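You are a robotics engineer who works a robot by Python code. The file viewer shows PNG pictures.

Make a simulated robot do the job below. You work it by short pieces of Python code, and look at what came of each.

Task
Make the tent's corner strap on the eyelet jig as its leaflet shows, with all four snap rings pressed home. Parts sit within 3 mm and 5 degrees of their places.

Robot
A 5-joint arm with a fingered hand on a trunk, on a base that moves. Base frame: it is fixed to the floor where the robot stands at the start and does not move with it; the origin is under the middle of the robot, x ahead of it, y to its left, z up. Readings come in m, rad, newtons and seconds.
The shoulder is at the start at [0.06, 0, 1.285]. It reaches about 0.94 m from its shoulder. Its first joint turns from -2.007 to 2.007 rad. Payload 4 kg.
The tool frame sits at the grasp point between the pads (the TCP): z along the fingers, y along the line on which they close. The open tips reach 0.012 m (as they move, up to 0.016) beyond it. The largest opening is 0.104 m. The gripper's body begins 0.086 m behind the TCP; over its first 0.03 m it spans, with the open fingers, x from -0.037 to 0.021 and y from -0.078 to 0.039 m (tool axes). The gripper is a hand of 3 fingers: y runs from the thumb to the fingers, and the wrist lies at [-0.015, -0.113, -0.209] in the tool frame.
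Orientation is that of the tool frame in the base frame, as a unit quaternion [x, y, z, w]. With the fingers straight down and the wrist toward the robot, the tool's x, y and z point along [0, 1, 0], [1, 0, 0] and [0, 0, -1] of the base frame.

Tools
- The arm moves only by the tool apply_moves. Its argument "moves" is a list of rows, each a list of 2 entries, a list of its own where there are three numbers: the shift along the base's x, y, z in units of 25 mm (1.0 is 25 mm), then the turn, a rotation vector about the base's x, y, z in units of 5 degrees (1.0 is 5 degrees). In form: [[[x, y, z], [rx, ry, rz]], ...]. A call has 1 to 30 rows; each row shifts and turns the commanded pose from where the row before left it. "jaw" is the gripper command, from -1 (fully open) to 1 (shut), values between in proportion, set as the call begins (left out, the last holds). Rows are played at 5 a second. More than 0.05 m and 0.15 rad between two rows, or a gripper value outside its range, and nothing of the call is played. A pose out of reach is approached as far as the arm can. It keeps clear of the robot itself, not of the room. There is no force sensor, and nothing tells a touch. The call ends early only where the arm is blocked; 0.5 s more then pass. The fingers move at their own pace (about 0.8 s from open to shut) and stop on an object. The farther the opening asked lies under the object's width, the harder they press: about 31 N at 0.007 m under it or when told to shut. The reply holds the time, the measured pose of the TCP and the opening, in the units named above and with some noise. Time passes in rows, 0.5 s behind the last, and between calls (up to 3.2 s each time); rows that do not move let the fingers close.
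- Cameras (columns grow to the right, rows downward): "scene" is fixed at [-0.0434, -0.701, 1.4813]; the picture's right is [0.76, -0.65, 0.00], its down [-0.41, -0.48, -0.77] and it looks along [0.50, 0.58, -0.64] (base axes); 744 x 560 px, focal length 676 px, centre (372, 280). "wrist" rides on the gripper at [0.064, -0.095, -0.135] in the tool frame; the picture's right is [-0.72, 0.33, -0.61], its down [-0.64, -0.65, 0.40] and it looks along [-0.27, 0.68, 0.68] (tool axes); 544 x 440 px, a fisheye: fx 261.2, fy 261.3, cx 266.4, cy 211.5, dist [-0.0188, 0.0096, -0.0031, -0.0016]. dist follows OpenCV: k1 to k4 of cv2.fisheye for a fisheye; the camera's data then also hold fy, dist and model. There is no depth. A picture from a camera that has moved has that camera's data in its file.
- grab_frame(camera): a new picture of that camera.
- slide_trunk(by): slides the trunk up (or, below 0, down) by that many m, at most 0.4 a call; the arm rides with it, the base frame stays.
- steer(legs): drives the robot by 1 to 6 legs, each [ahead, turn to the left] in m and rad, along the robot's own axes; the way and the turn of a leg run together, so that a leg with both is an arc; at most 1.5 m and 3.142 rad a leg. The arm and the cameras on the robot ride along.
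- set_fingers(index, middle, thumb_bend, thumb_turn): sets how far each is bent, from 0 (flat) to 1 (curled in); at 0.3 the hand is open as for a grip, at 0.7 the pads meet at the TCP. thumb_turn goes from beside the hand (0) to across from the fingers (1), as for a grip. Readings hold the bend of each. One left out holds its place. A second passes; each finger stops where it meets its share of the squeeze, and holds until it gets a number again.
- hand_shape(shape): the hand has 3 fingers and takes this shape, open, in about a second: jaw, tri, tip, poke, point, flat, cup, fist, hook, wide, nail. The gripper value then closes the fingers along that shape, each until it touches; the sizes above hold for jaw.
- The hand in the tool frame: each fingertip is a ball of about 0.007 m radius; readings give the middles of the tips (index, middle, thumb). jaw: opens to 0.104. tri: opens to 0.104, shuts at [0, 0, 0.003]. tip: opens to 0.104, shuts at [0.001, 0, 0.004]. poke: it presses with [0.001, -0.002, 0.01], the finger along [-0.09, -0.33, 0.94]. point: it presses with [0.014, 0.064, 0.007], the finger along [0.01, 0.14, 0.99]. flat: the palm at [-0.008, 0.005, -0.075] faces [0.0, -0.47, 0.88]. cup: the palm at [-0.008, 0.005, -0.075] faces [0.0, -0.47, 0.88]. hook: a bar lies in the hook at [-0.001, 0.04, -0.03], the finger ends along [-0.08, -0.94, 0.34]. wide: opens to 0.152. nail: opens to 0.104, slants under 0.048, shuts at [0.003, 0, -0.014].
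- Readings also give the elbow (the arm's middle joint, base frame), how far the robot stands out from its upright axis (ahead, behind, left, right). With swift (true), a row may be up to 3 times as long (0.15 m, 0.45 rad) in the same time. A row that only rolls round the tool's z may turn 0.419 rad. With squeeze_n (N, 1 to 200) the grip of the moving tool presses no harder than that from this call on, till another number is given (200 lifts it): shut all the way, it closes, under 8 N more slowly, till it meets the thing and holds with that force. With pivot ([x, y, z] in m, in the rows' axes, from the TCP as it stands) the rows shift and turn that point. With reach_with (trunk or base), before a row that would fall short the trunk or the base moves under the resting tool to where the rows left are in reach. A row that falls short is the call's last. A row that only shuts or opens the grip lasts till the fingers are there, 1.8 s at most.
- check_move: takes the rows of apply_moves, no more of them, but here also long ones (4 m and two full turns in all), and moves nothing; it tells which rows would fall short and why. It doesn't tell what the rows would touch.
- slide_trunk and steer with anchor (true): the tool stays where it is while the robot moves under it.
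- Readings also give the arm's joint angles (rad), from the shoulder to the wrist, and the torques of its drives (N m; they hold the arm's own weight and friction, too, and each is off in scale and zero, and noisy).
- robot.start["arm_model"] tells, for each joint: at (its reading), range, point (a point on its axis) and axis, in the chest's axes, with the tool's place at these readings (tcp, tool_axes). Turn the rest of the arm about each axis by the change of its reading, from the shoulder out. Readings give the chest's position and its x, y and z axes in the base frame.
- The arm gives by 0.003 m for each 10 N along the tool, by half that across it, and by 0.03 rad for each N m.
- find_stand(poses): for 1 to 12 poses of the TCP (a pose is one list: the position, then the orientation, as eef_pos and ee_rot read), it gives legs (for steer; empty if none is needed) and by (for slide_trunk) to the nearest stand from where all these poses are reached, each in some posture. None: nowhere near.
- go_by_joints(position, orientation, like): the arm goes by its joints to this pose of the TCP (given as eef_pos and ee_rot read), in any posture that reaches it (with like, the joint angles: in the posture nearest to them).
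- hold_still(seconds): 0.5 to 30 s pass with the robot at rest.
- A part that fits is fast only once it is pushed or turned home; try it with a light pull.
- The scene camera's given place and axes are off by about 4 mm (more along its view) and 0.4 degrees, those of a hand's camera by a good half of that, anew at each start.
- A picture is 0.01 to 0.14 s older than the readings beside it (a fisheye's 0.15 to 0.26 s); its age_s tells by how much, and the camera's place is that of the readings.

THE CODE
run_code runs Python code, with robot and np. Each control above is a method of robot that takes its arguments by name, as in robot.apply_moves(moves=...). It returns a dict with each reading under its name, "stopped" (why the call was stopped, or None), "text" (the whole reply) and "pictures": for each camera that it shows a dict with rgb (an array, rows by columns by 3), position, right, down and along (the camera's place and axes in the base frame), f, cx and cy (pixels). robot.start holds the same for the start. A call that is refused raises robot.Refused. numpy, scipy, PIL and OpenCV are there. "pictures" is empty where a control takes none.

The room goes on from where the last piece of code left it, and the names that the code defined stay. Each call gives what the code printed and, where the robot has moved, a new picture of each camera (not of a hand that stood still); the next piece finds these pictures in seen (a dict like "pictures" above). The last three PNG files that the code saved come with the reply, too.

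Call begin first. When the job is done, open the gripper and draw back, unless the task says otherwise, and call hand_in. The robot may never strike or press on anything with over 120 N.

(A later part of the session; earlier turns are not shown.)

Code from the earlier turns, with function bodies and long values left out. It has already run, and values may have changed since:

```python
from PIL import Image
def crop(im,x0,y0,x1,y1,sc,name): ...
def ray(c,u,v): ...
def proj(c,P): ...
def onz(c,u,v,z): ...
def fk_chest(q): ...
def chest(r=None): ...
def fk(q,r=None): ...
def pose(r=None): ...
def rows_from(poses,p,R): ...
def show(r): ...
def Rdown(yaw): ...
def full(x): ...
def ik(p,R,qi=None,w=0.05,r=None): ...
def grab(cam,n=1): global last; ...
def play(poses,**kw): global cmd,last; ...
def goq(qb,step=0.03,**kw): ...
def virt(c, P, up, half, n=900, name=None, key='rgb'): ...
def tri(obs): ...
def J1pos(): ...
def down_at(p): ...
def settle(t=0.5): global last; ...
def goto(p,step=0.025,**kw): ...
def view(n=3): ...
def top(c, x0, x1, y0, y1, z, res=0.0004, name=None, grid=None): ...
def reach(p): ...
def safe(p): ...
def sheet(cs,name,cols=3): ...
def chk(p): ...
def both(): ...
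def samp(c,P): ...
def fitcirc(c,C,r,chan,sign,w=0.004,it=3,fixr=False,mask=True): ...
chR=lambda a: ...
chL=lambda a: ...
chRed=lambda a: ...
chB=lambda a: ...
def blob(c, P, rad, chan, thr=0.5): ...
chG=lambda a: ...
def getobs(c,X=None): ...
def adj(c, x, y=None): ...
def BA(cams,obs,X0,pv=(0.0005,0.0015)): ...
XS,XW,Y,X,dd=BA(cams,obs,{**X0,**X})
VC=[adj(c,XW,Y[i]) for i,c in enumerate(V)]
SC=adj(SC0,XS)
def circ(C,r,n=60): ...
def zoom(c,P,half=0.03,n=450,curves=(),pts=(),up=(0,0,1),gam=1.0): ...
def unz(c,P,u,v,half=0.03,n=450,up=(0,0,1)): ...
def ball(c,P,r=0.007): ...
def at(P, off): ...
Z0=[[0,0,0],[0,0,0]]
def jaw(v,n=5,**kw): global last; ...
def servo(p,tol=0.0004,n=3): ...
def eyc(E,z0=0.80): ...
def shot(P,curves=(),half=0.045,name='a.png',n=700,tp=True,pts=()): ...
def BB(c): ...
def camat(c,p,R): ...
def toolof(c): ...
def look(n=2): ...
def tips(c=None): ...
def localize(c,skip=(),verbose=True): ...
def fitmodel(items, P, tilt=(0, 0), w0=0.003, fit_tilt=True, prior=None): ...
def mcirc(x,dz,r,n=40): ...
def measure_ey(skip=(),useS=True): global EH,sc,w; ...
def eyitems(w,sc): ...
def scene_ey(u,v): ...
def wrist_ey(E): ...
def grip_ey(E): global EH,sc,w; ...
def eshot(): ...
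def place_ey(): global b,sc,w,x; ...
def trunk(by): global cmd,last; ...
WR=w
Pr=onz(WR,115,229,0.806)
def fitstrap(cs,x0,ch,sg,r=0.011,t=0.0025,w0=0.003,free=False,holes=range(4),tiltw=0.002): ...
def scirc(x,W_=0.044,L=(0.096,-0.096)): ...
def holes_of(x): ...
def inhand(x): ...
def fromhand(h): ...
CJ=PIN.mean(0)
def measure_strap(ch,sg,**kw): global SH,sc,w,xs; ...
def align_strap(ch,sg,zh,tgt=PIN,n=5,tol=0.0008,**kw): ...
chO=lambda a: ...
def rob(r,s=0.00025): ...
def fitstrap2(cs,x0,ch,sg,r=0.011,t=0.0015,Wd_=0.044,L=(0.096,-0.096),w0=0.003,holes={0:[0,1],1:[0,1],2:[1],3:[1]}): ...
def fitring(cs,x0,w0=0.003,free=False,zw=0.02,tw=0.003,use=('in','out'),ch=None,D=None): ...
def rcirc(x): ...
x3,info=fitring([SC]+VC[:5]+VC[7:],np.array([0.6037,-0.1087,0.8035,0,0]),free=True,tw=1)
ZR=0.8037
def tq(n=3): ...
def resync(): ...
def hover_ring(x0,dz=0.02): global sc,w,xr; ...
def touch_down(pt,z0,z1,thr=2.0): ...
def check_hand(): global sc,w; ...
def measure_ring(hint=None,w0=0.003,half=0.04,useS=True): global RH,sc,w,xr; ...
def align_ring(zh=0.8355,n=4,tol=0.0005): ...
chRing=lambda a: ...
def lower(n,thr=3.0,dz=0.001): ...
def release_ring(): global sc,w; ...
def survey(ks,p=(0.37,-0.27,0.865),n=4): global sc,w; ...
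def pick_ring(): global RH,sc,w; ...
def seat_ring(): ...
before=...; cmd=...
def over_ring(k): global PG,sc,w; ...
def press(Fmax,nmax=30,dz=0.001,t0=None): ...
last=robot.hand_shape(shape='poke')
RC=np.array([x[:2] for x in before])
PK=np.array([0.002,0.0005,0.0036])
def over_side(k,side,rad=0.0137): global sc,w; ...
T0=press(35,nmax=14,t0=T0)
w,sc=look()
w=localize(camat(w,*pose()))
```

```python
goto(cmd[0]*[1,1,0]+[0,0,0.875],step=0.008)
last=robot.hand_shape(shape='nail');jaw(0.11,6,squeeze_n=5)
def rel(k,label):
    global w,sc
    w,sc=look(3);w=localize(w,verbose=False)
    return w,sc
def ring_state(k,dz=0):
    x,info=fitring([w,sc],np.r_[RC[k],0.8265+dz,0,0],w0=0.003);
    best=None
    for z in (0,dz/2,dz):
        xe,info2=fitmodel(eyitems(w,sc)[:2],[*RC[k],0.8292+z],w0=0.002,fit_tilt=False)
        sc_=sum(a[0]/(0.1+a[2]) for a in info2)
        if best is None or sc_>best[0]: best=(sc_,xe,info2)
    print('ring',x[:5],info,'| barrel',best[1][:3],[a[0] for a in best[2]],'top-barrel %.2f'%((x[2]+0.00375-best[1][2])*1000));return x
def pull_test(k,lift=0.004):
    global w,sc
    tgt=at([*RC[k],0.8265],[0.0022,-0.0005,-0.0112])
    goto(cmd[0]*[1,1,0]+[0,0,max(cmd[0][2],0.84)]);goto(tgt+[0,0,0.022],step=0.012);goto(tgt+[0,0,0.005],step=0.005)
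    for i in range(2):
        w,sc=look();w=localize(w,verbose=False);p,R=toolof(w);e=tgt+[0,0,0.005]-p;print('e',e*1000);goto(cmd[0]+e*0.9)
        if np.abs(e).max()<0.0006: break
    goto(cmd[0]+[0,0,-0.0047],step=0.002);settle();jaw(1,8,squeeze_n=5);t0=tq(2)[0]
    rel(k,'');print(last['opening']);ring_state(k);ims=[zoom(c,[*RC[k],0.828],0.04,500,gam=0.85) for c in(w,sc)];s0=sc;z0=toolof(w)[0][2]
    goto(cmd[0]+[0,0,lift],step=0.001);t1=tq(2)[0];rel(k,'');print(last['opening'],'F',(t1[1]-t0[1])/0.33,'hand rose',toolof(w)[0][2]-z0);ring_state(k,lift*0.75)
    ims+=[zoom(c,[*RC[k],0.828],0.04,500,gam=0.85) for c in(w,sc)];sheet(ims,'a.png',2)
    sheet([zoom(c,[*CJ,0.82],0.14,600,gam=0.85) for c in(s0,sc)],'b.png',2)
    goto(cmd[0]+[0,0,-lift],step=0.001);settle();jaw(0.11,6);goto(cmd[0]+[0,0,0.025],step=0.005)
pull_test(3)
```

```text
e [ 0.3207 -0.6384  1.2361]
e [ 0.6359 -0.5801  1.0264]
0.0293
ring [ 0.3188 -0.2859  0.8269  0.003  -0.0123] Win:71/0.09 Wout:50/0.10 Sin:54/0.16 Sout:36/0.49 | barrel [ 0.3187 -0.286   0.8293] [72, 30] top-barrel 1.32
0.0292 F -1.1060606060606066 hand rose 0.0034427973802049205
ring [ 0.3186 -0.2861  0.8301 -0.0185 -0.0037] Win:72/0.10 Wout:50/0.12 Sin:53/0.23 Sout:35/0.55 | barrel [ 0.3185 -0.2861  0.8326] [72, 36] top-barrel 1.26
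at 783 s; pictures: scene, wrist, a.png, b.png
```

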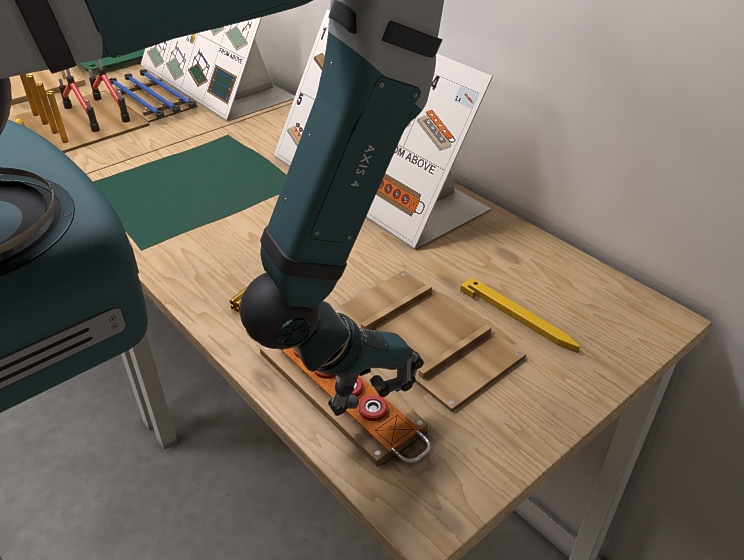

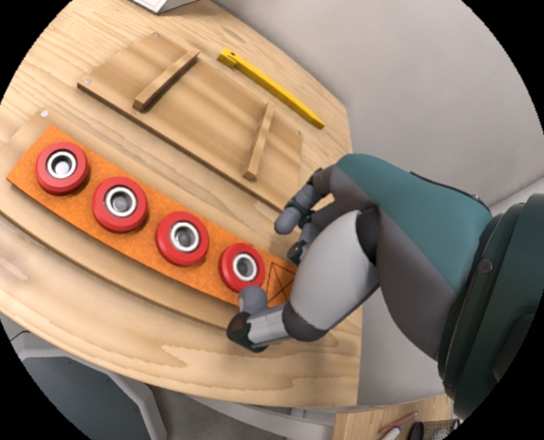

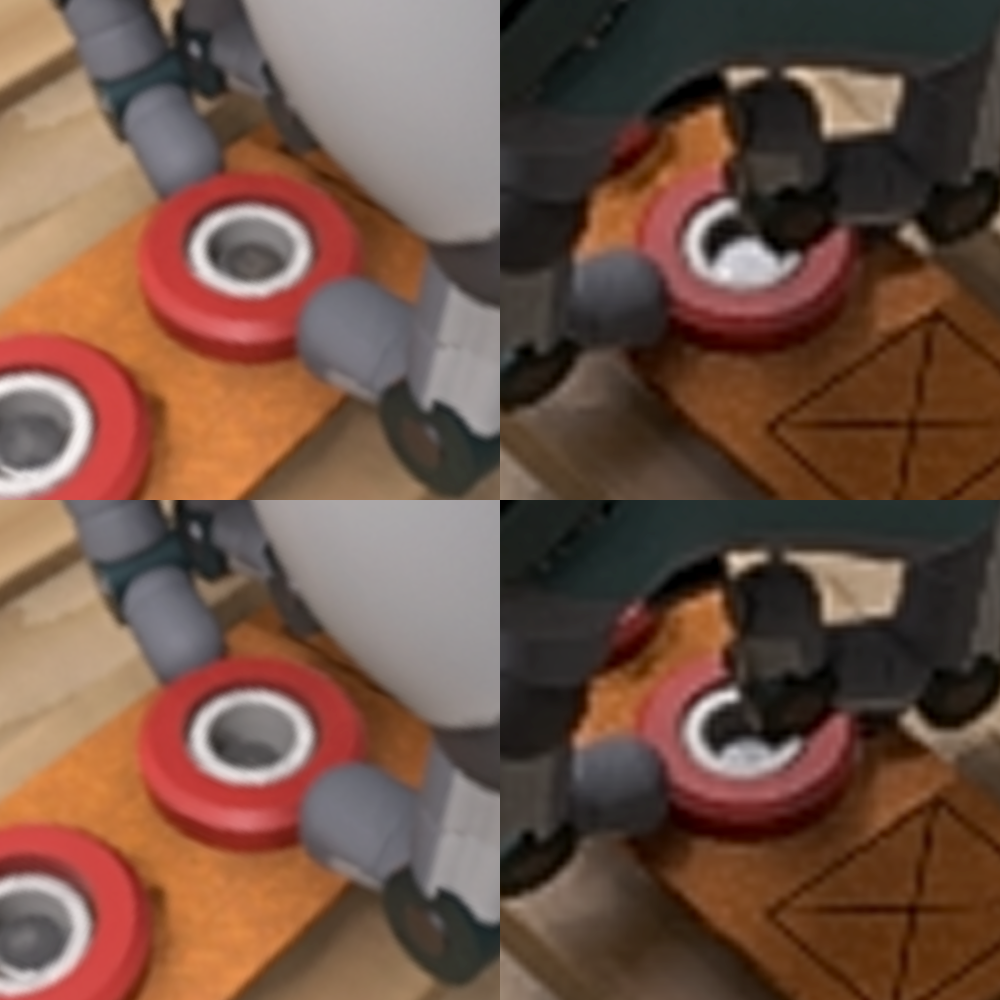

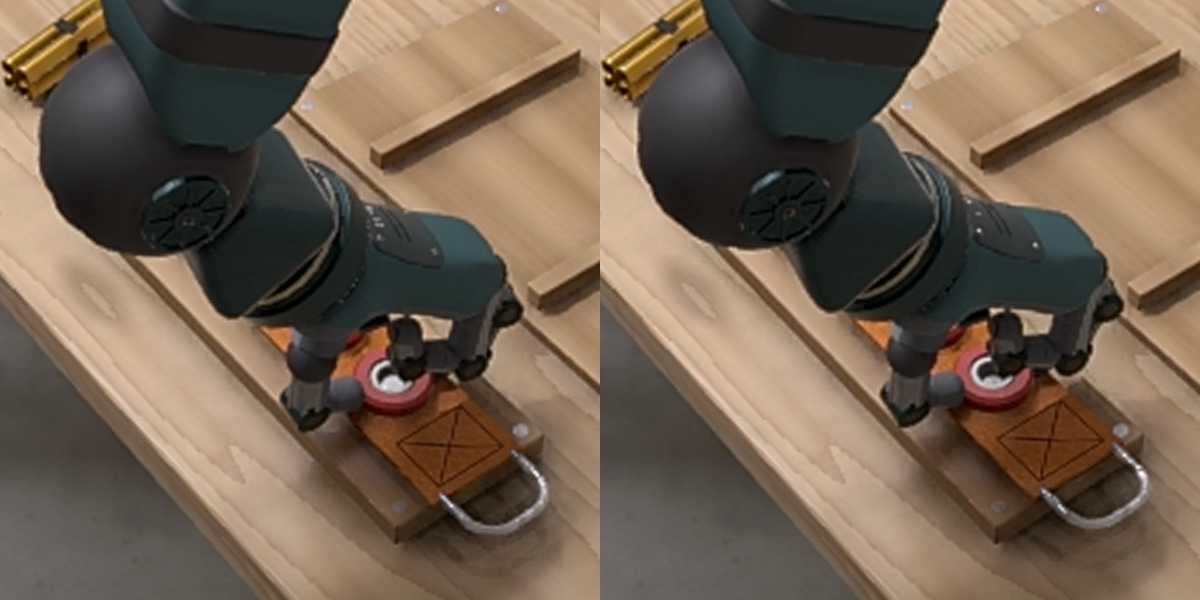

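```python
st=survey([0,1,2,3],p=(0.38,-0.29,0.875));RC=np.array([x[:2] for x in st])
last=robot.hand_shape(shape='poke');last=robot.apply_moves(moves=[Z0]*2,squeeze_n=200);settle();print(last['fingertips'],last['shape'])
def press2(Fmax=18.5):
    t0=tq(2)[0];rr=np.linalg.norm(cmd[0][:2]-J1pos()[:2]);z0=cmd[0][2];log=[]
    goto(cmd[0]+[0,0,-0.003],step=0.002)
    for i in range(15):
        if not goto(cmd[0]+[0,0,-0.001]): break
        t,zz=tq(1);F=(t[1]-t0[1])/rr;fy=last['fingertips'][0][1];log.append('%.1f/%.0f'%(F,fy*1000))
        if F>Fmax or fy<-0.003: break
    t,zz=tq(2);print(' '.join(log),'hold %.1f'%((t[1]-t0[1])/rr),last['fingertips'][0])
    c=camat(grab('wrist'),*pose());s_=adj(grab('scene'),XS)
    goto(cmd[0]*[1,1,0]+[0,0,z0+0.002],step=0.003);return c,s_
ims=[]
for k in(2,):
    for side in(1,-1):
        over_side(k,side);cs=press2();ims+=[zoom(c,[*RC[k],0.832],0.035,450,gam=0.8) for c in cs]
sheet(ims,'b.png',2)
goto(cmd[0]*[1,1,0]+[0,0,0.87]);st=survey([0,1,2,3],p=(0.38,-0.29,0.875))
```

```text
loc ['s2', 's4', 's5'] d [-1.0507  0.501  -1.9979  0.958   1.0074 -0.1198] res [0.04 0.02 0.13]
0 ring [ 0.3178 -0.1477  0.8265  0.0249 -0.0133] Win:72/0.08 Wout:72/0.15 Sin:72/0.19 Sout:65/0.38 | barrel [ 0.3175 -0.1484  0.8299] top-barrel 0.38
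1 ring [ 0.3176 -0.1939  0.8268  0.0295  0.0012] Win:72/0.06 Wout:72/0.05 Sin:72/0.15 Sout:67/0.29 | barrel [ 0.3179 -0.1943  0.8293] top-barrel 1.27
2 ring [ 0.3182 -0.2398  0.8269  0.0194 -0.0017] Win:72/0.07 Wout:72/0.05 Sin:72/0.20 Sout:58/0.18 | barrel [ 0.3185 -0.2401  0.8293] top-barrel 1.32
3 ring [ 0.3184 -0.2868  0.8268  0.0028 -0.0073] Win:72/0.10 Wout:72/0.10 Sin:72/0.16 Sout:62/0.26 | barrel [ 0.3184 -0.2869  0.8293] top-barrel 1.28
[[0.002, 0.0013, 0.002], [-0.0091, -0.0044, -0.0467], [0.0059, -0.0024, -0.0406]] poke
e [ 0.3047 -0.5558  1.315 ]
2.9/-1 6.0/-1 9.5/-1 1.8/-8 hold 1.4 [0.0033, -0.0065, -0.0007]
e [ 1.0189 -0.8494  1.0867]
e [ 0.3107 -0.3765  0.2899]
0.6/0 4.1/0 4.6/1 10.8/1 11.9/3 11.1/-7 hold 10.7 [0.0031, -0.0072, 0.0003]
loc ['s2', 's4'] d [ 0.7511  0.2994 -1.0498 -0.3663 -0.3083  1.3863] res [0.06 0.04]
0 ring [ 0.3198 -0.1486  0.8271  0.0255 -0.0189] Win:72/0.10 Wout:72/0.13 Sin:72/0.15 Sout:61/0.32 | barrel [ 0.3188 -0.1487  0.8299] top-barrel 0.97
1 ring [ 0.3193 -0.1945  0.827   0.0003 -0.0054] Win:72/0.09 Wout:72/0.06 Sin:72/0.19 Sout:60/0.30 | barrel [ 0.3185 -0.1944  0.8297] top-barrel 1.01
2 ring [ 0.318  -0.2407  0.8271  0.0175 -0.004 ] Win:72/0.08 Wout:72/0.04 Sin:72/0.15 Sout:61/0.30 | barrel [ 0.318  -0.2408  0.8295] top-barrel 1.38
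3 ring [ 0.319  -0.287   0.8269  0.0054 -0.0036] Win:72/0.07 Wout:72/0.08 Sin:72/0.14 Sout:62/0.21 | barrel [ 0.3189 -0.2871  0.8294] top-barrel 1.33
at 817 s; pictures: scene, wrist, b.png, a.png
```

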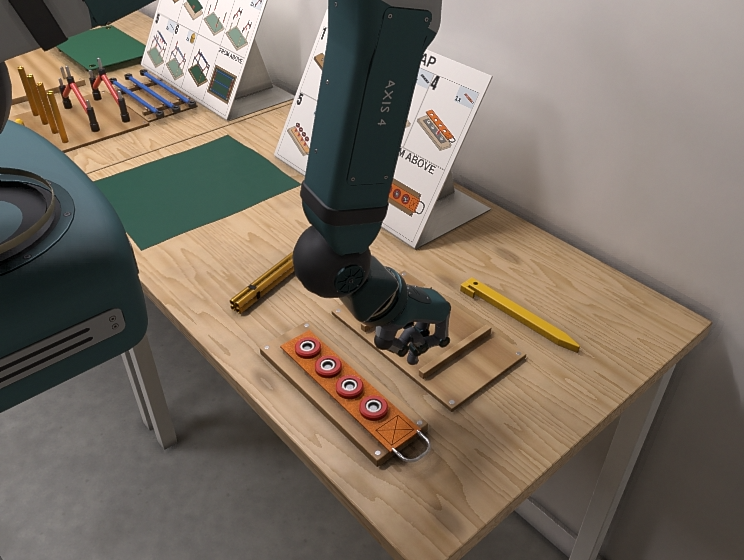

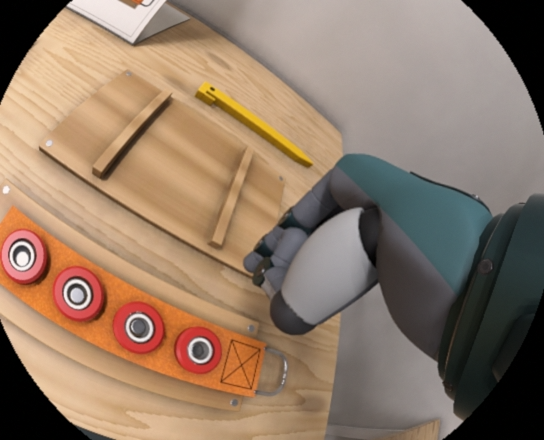

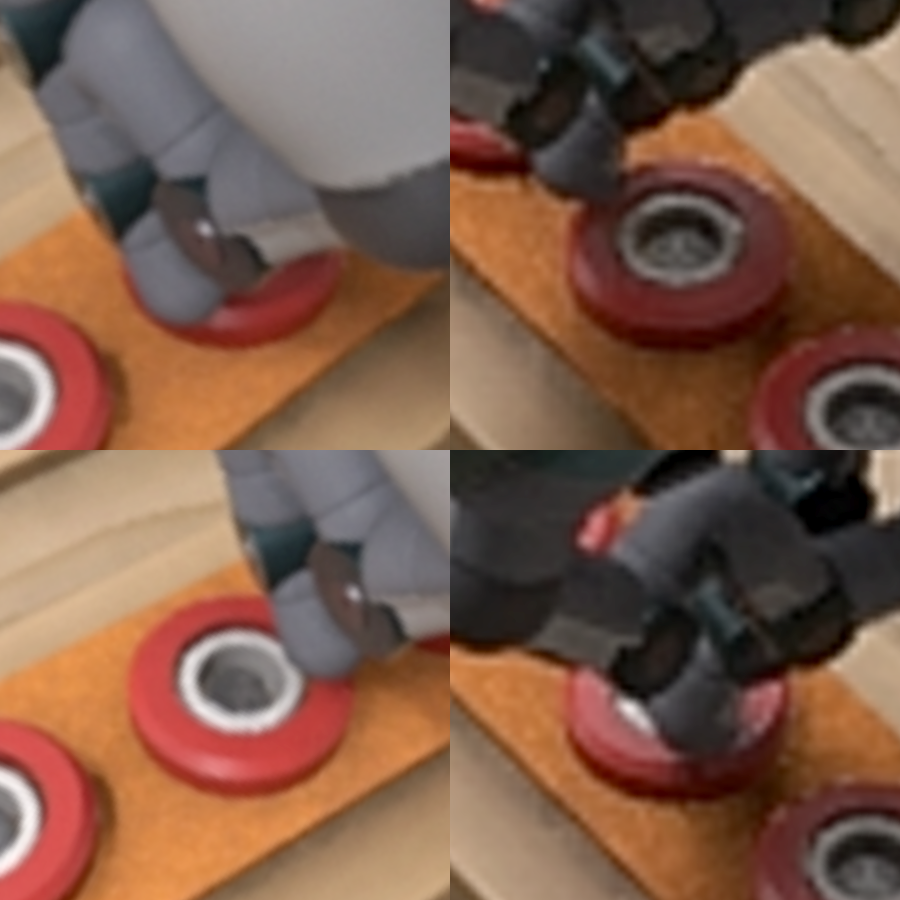

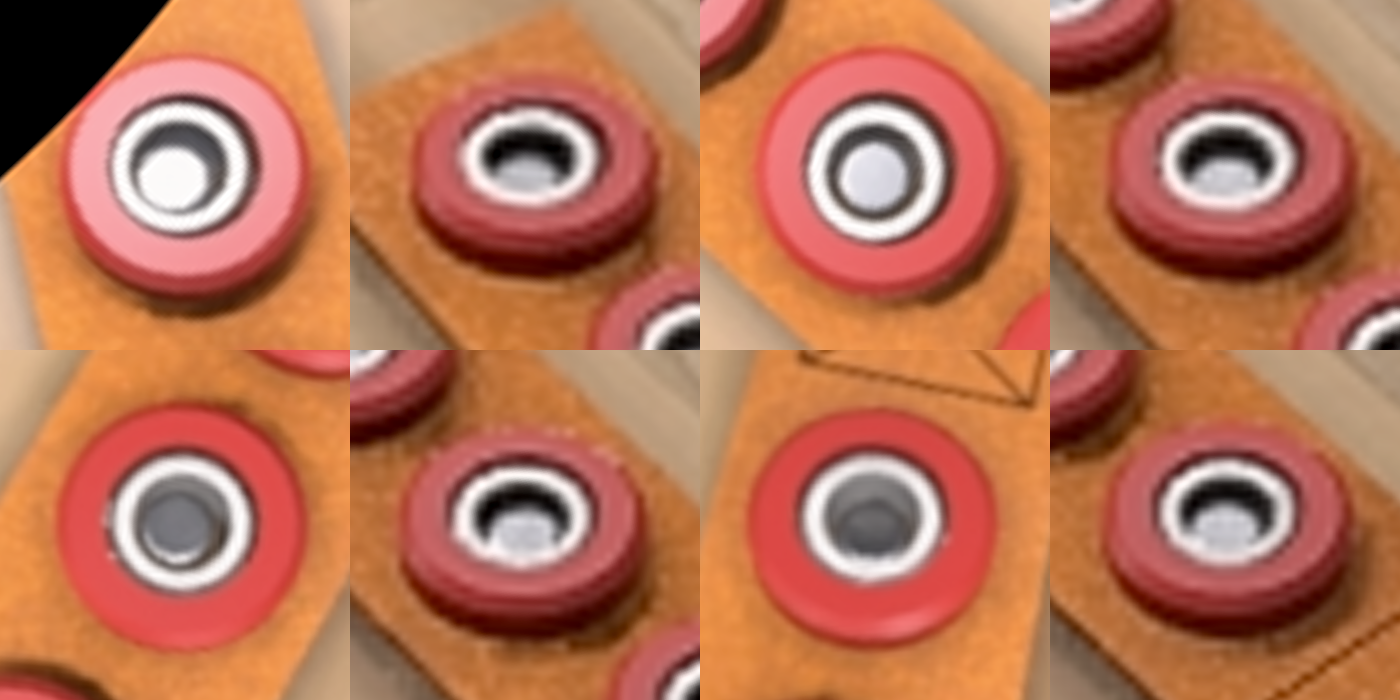

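```python
RC=np.array([x[:2] for x in st])
def over_dir(k,d,rad=0.0137):
    global w,sc
    R=down_at([*RC[k],0.84])[1];P=np.r_[RC[k],0.8302+0.007+0.005]+rad*(R[:,0]*d[0]+R[:,1]*d[1]);tgt=at(P,PK)
    goto(cmd[0]*[1,1,0]+[0,0,max(cmd[0][2],0.856)],step=0.01);goto(tgt+[0,0,0.010],step=0.015);goto(tgt,step=0.005)
    for i in range(3):
        w,sc=look();w=localize(w,verbose=False);p,R=toolof(w);e=tgt-p;print('e',e*1000,last['fingertips'][0])
        if np.abs(e[:2]).max()<0.0007: break
        goto(cmd[0]+e*0.9)
ims=[]
for k in(2,):
    over_dir(k,(0,1));cs=press2(20);ims+=[zoom(c,[*RC[k],0.832],0.035,600,gam=0.8) for c in cs]
sheet(ims,'b.png',2)
```

```text
e [ 0.3434 -0.8024  0.8569] [0.0032, -0.0008, 0.0028]
e [-0.3509 -0.1109 -0.1413] [0.0032, -0.0008, 0.0028]
2.1/-0 1.4/-2 2.8/0 4.2/-1 7.2/0 12.9/0 12.1/-1 16.3/-0 21.4/-0 hold 18.1 [0.0017, -0.0004, 0.0027]
at 835 s; pictures: scene, wrist, b.png
```

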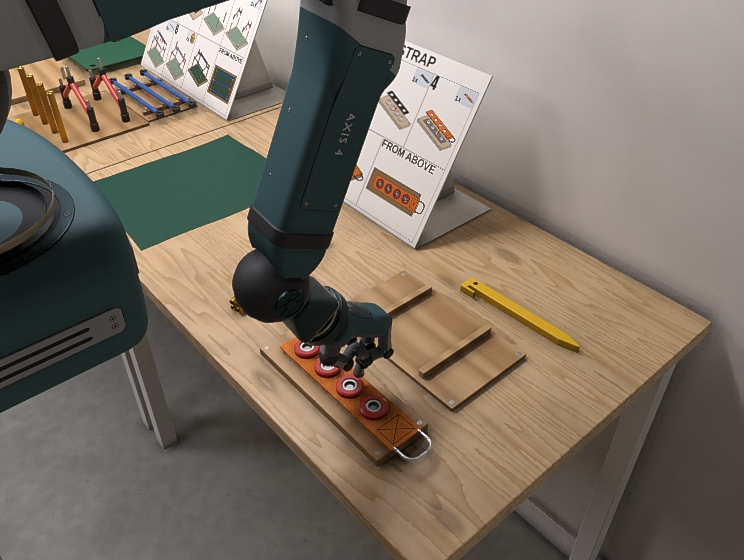

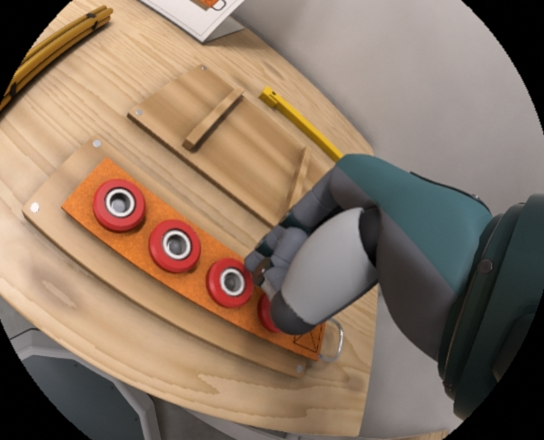

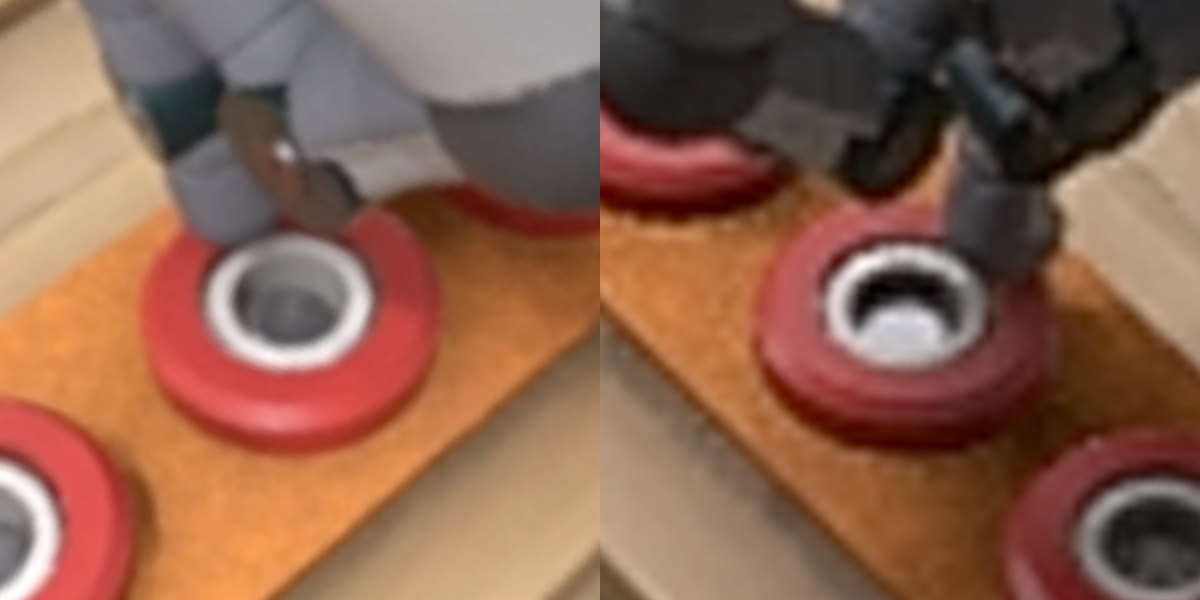

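```python
ims=[]
for k in(1,0):
    over_dir(k,(0,1));cs=press2(20);ims+=[zoom(c,[*RC[k],0.832],0.035,500,gam=0.8) for c in cs]
sheet(ims,'b.png',2)
goto(cmd[0]*[1,1,0]+[0,0,0.87]);st=survey([0,1,2,3],p=(0.38,-0.28,0.875));RC=np.array([x[:2] for x in st])
```

```text
e [ 1.3826 -0.2947  0.2271] [0.0031, -0.0001, 0.0032]
e [ 0.5979  0.3271 -0.719 ] [0.0031, -0.0001, 0.0032]
-1.1/-0 1.0/-1 2.3/-1 7.6/0 6.9/0 10.3/0 12.0/1 10.7/2 17.4/-2 21.3/-3 hold 21.4 [0.0028, -0.0029, 0.0013]
e [ 0.3    -0.6152  0.5391] [0.0022, 0.0001, 0.0026]
-1.3/2 -1.4/2 -1.2/2 -1.2/2 -1.1/2 -0.7/2 -1.7/2 -0.5/2 0.7/0 -0.5/2 3.3/-0 1.0/2 1.5/0 -0.3/1 -0.5/1 hold 0.1 [0.0022, 0.0002, 0.0031]
loc ['s0', 's2', 's4'] d [-1.9791  0.6744  1.3971  0.378   1.2606 -0.0266] res [0.08 0.05 0.06]
0 ring [ 0.3175 -0.1501  0.8245 -0.0318  0.0827] Win:27/0.81 Wout:42/0.28 Sin:23/0.45 Sout:18/0.33 | barrel [ 0.3186 -0.1462  0.8293] top-barrel -1.08
1 ring [ 0.3201 -0.1948  0.8258 -0.0581  0.0037] Win:11/0.61 Wout:25/0.47 Sout:17/0.34 | barrel [ 0.3189 -0.1947  0.8281] top-barrel 1.43
2 ring [ 0.3187 -0.2377  0.8267  0.1501  0.1173] Win:22/0.34 Wout:19/0.56 Sin:9/0.39 Sout:11/0.73 | barrel [ 0.3153 -0.2398  0.8329] top-barrel -2.45
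3 ring [ 0.3139 -0.2868  0.8331  0.0609 -0.4311] Win:72/0.11 Wout:72/0.19 Sin:72/0.15 Sout:70/0.33 | barrel [ 0.3188 -0.2856  0.8294] top-barrel 7.50
at 882 s; pictures: scene, wrist, b.png, a.png
```

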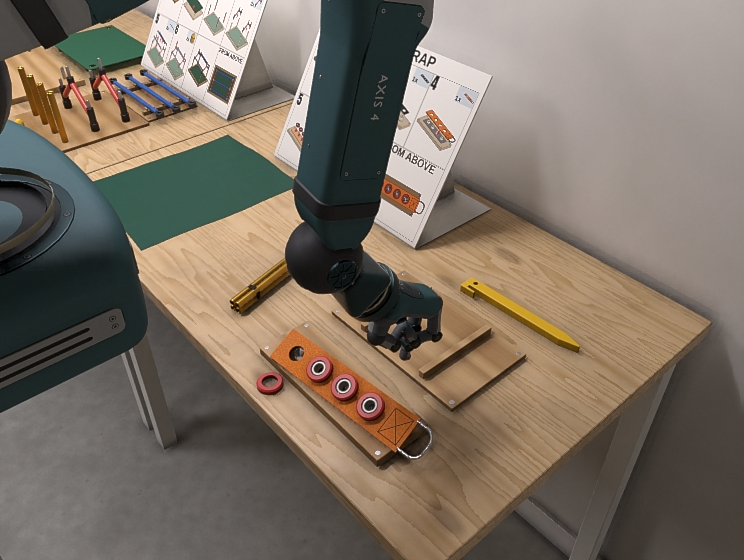

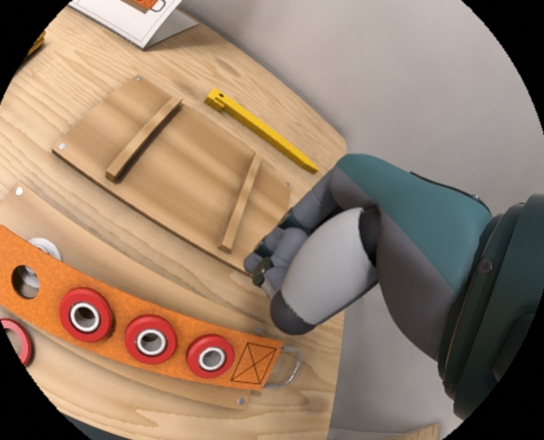

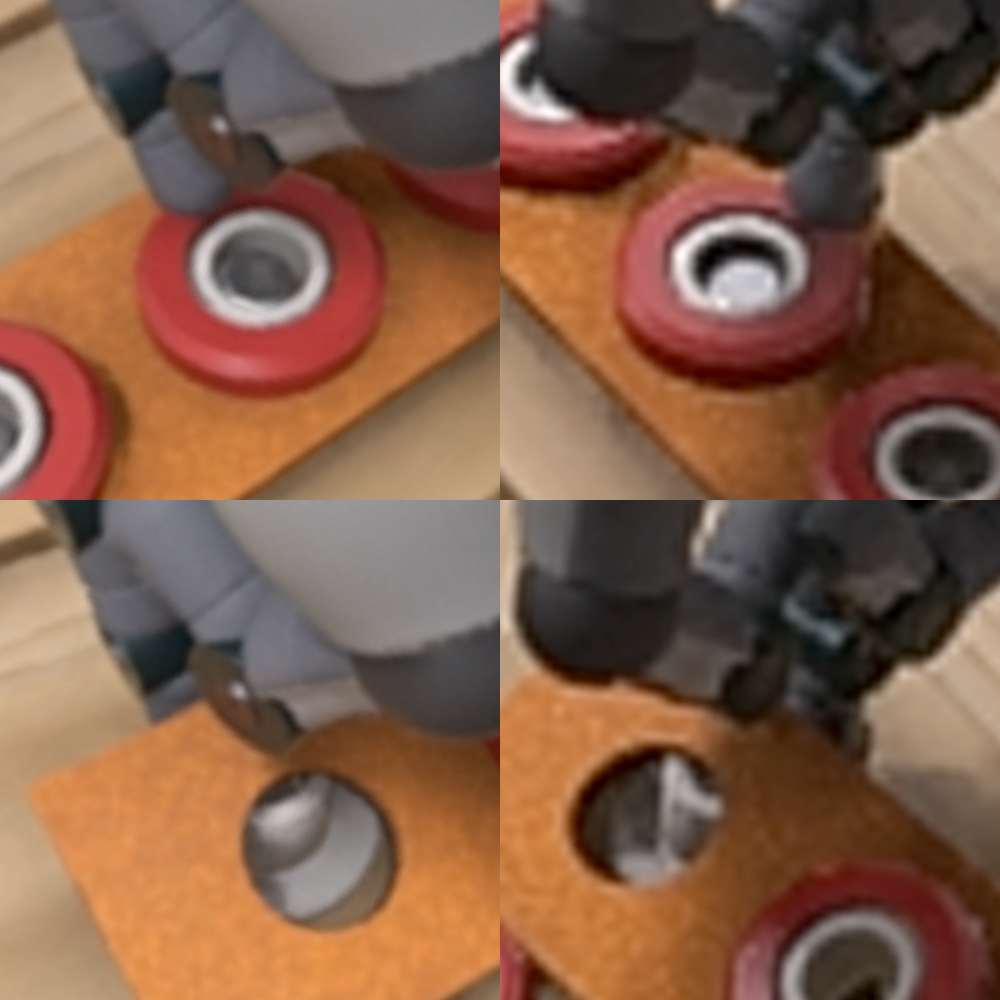

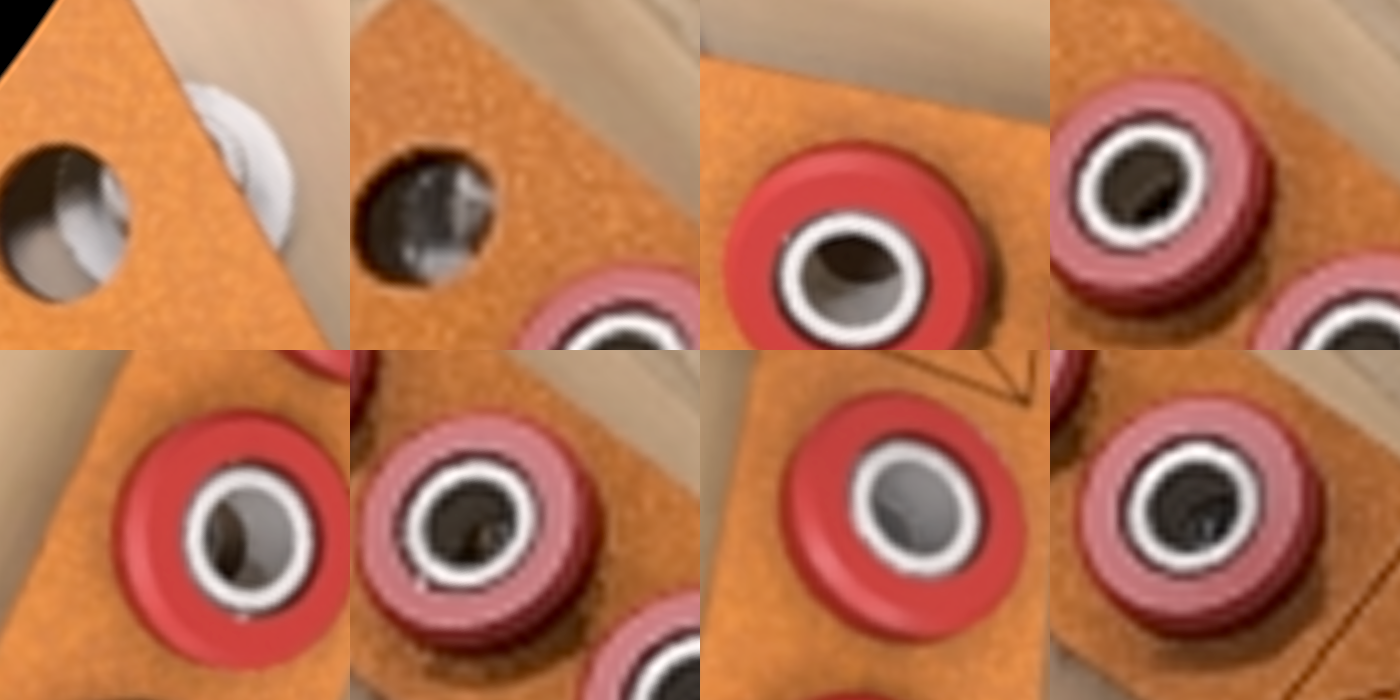

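```python
goto([0.38,-0.28,0.90]);last=robot.hand_shape(shape='jaw');jaw(-0.6,4)
RV=[]
for p in [[0.36,-0.27,0.90],[0.33,-0.22,0.89],[0.31,-0.31,0.885],[0.40,-0.36,0.90]]:
    if not goto(p): break
    w,sc=look(3);w=localize(w);RV.append(w)
sheet([zoom(c,[0.30,-0.225,0.825],0.15,750,gam=0.85) for c in(sc,RV[0],RV[1],RV[2])],'a.png',2)
```

```text
loc ['s0', 's2', 's4', 's5'] d [-1.7678  0.449   0.2976  1.74    1.6279 -2.756 ] res [0.14 0.05 0.05 0.2 ]
loc ['s0', 's2', 's3', 's4'] d [-1.3786  0.6872 -0.9632  1.7423 -0.4889 -0.5447] res [0.06 0.09 0.14 0.09]
loc ['s0', 's4', 's5'] d [-1.4064  1.7249 -0.6633  2.5564  1.0679 -0.8834] res [0.04 0.03 0.12]
loc ['s1', 's2', 's5'] d [-1.0056  2.1301  1.2045  0.8232  1.6147  1.7961] res [0.09 0.19 0.12]
at 893 s; pictures: scene, wrist, a.png
```

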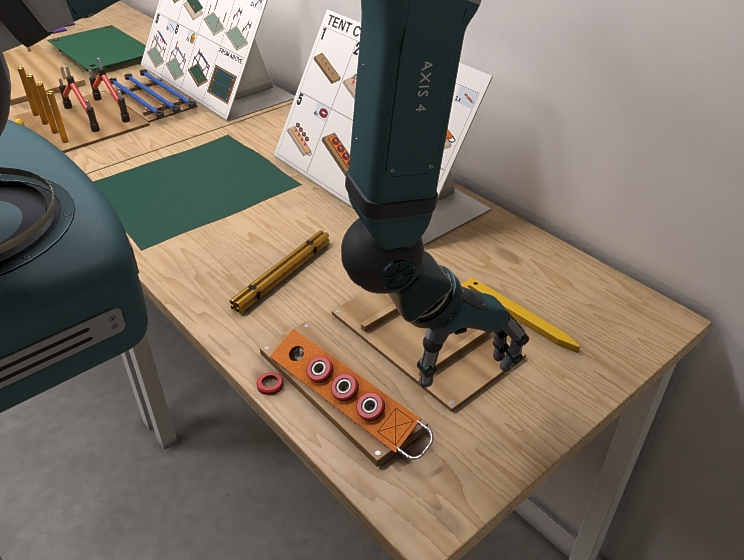

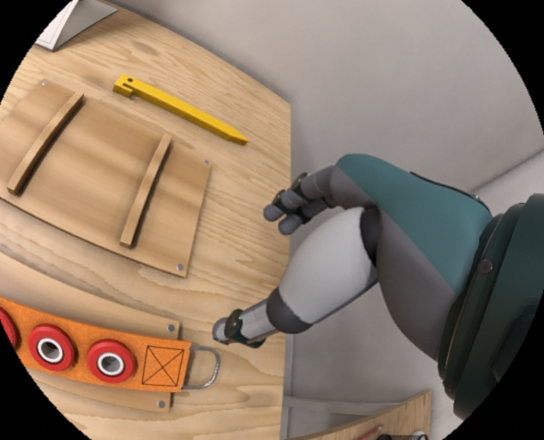

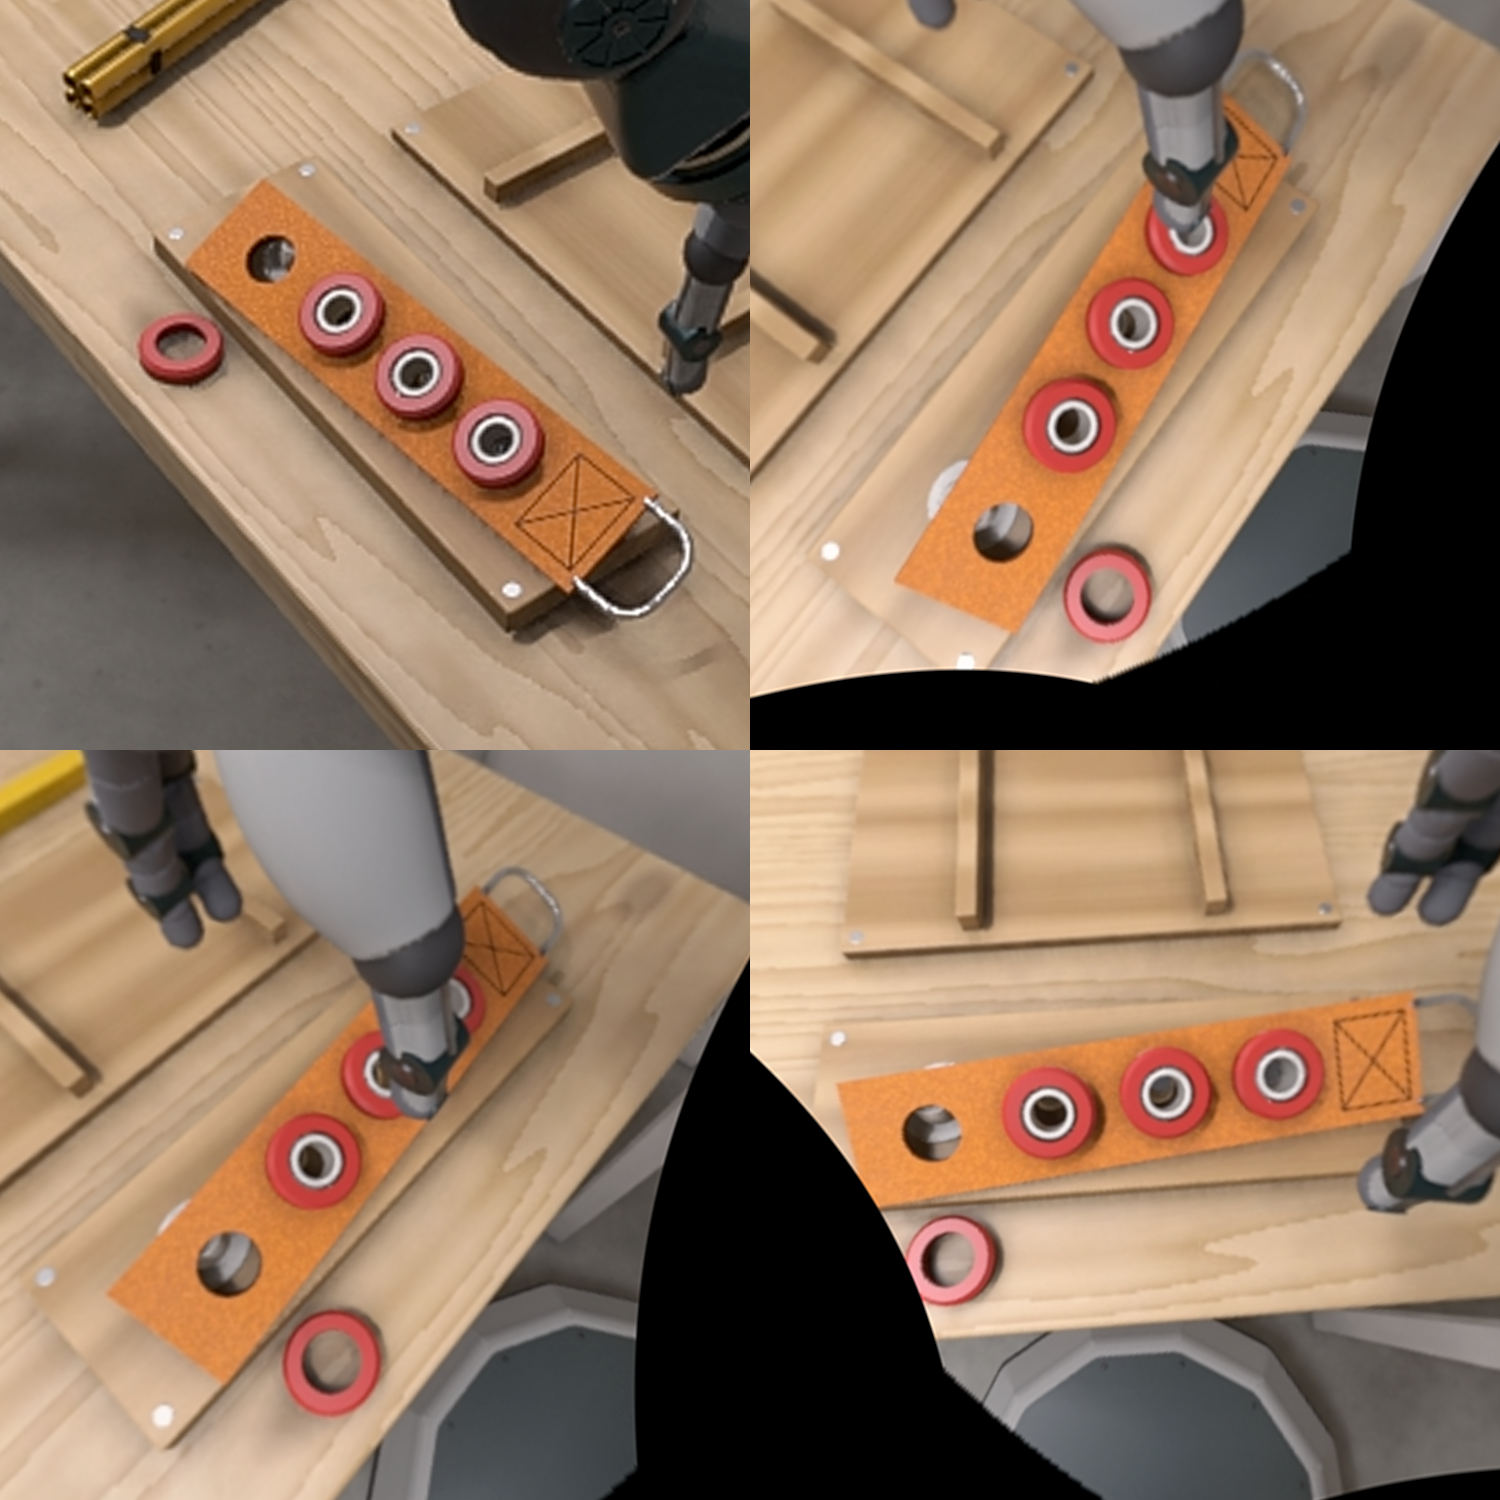

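```python
Pf=onz(sc,270.5,382.5,0.805);xf0,info=fitring([sc]+RV[:3],np.r_[Pf[:2],ZR,0,0],w0=0.004,tw=1);print(xf0,info)
sheet([zoom(c,xf0[:3],0.025,450,gam=0.9) for c in(sc,RV[1],RV[2])]+[zoom(SC,x3[:3],0.025,450,gam=0.9),zoom(VC[2],x3[:3],0.025,450,gam=0.9),zoom(WR,Pr,0.025,450,gam=0.9)],'b.png',3)
Pz=[0.30,-0.225,0.825]
u=lambda c,x,y:unz(c,Pz,x,y,0.15,750)
H0,e=tri([u(sc,270,259),u(RV[0],1003-750,531),u(RV[1],229,1263-750),u(RV[2],932-750,1132-750)]);print('hole0',H0,np.round(e,1))
B=[]
for a in[((338,310),(1072-750,426),(316,1161-750),(1049-750,1112-750)),((415,372),(1134-750,323),None,(1165-750,1092-750)),((494,439),None,None,(1280-750,1073-750))]:
    P_,e=tri([u(c,*xy) for c,xy in zip([sc]+RV[:3],a) if xy]);B.append(P_);print('barrel',P_,np.round(e,1).tolist())
for nm,a in dict(farL=((265,180),(896-750,580),(108,1293-750),(838-750,1083-750)),nearL=((187,266),(1014-750,634),(228,1386-750),None),nearR=((570,594),(1290-750,157),(548,957-750),(1424-750,1111-750)),farR=((657,495),None,(478,888-750),(1415-750,995-750))).items():
    P_,e=tri([u(c,*xy) for c,xy in zip([sc]+RV[:3],a) if xy]);print(nm,P_,np.round(e,1).tolist())
```

```text
[ 0.2538 -0.1506  0.8048  0.      0.      0.0107  0.0177  0.0075] Sin:72/0.26 Sout:68/0.33 Win:72/0.22 Wout:72/0.18 Win:72/0.06 Wout:72/0.23 Win:72/0.20 Wout:65/0.16
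hole0 [ 0.3006 -0.1496  0.8287] [[ 0.2 -0.1]
 [-0.2 -0.1]
 [ 0.1  0.1]
 [-0.1  0.3]]
barrel [ 0.3029 -0.196   0.8359] [[0.2, 0.0], [0.0, -0.0], [0.5, -0.2], [-0.8, 0.5]]
barrel [ 0.308  -0.2415  0.8365] [[0.1, -0.2], [-0.2, -0.3], [0.2, 0.6]]
barrel [ 0.3128 -0.2866  0.8359] [[0.4, -0.3], [-0.4, 0.6]]
farL [ 0.3194 -0.117   0.8388] [[-0.4, -0.0], [0.3, -0.3], [0.1, -0.2], [0.1, 0.4]]
nearL [ 0.2749 -0.1211  0.8163] [[-1.0, 0.1], [0.9, 0.8], [0.6, -1.3]]
nearR [ 0.2999 -0.351   0.8173] [[0.5, -0.3], [0.2, 0.4], [-0.5, 0.2], [-0.1, -0.1]]
farR [ 0.343  -0.3457  0.8381] [[-0.3, 0.5], [0.7, -0.2], [-0.5, -0.3]]
at 893 s; pictures: b.png
```

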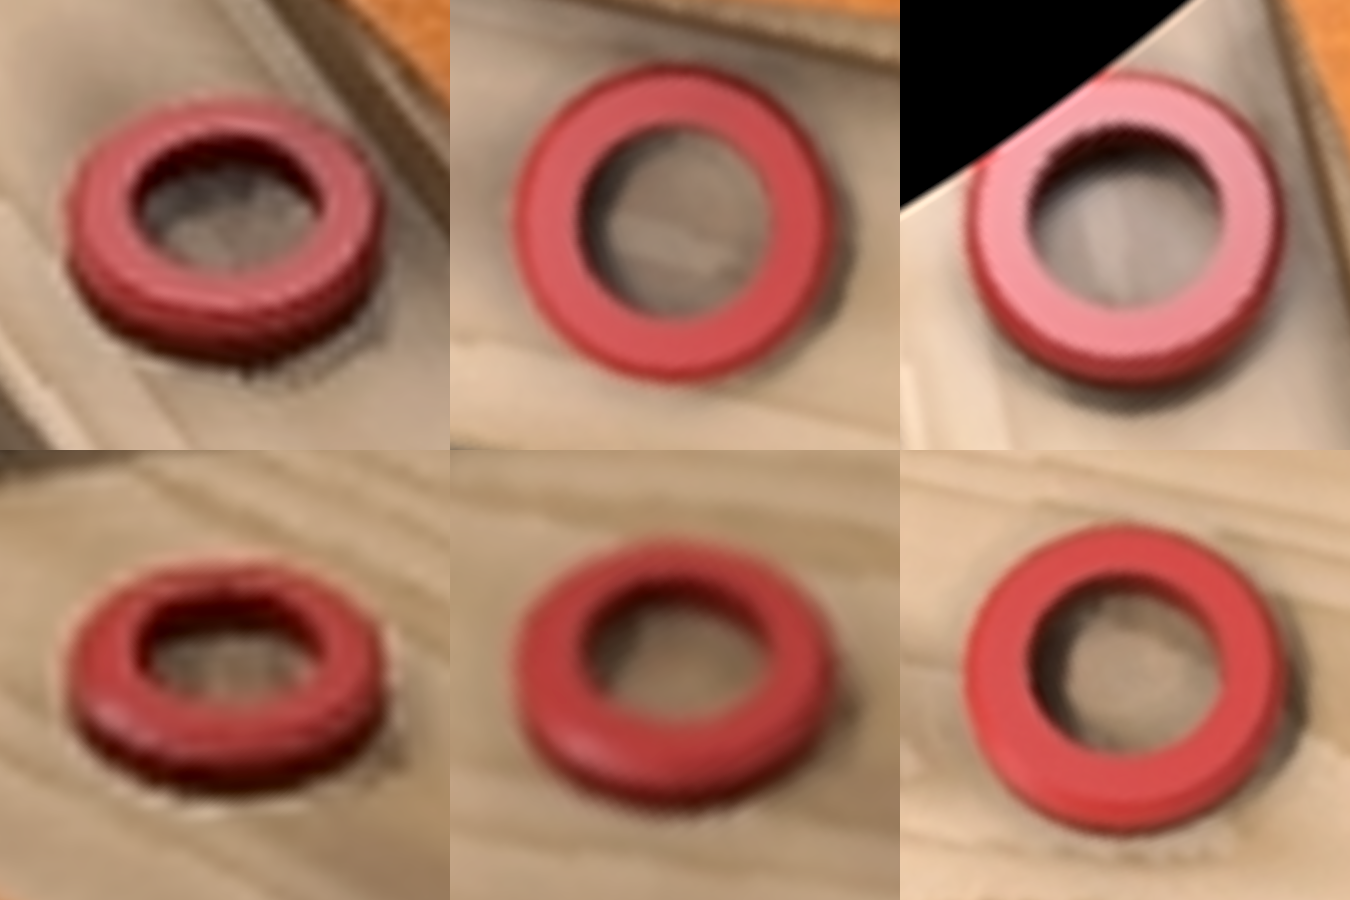

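```python
TH=np.array([0.0003,last['fingertips'][2][1],0.003]);print(last['fingertips'])
goto(at([0.272,-0.199,0.875],TH));goto(at([0.272,-0.199,0.842],TH),step=0.008)
w,sc=look();w=localize(w);p,R=toolof(w);e=at([0.272,-0.199,0.842],TH)-p;print(e)
goto(cmd[0]+e);goto(cmd[0]+[0,0,-0.0115],step=0.003);T0=tq(2)[0]
def forces(t0,n=1):
    t,zz=tq(n);rr=np.linalg.norm(cmd[0][:2]-J1pos()[:2]);q=np.array(last['joint angles']);J=np.array([(fk(q+1e-4*np.eye(7)[j])[0]-fk(q)[0])/1e-4 for j in(1,3,5)]);u=np.r_[(cmd[0][:2]-J1pos()[:2])/rr,0]
    return np.linalg.lstsq(np.c_[J@u,J[:,2]],-(t-t0)[1:4],rcond=None)[0]
w,sc=look();w=localize(w);print(tips()[2]);shot([0.305,-0.21,0.828],half=0.09)
```

```text
[[0.0059, 0.0492, 0.0046], [-0.0118, 0.0492, 0.0049], [0.0, -0.0494, 0.0031]]
loc ['s0', 's2', 's3', 's4'] d [-0.8149  1.8861 -0.1749  1.7229 -0.0273 -4.4385] res [0.15 0.06 0.18 0.12]
[ 0.0008 -0.0019  0.0002]
loc ['s0', 's2', 's3', 's4'] d [ 0.2246  1.6336 -0.0094 -0.5458  1.1486 -0.7106] res [0.05 0.04 0.1  0.13]
[ 0.273  -0.1993  0.8306]
at 901 s; pictures: scene, wrist, a.png
```

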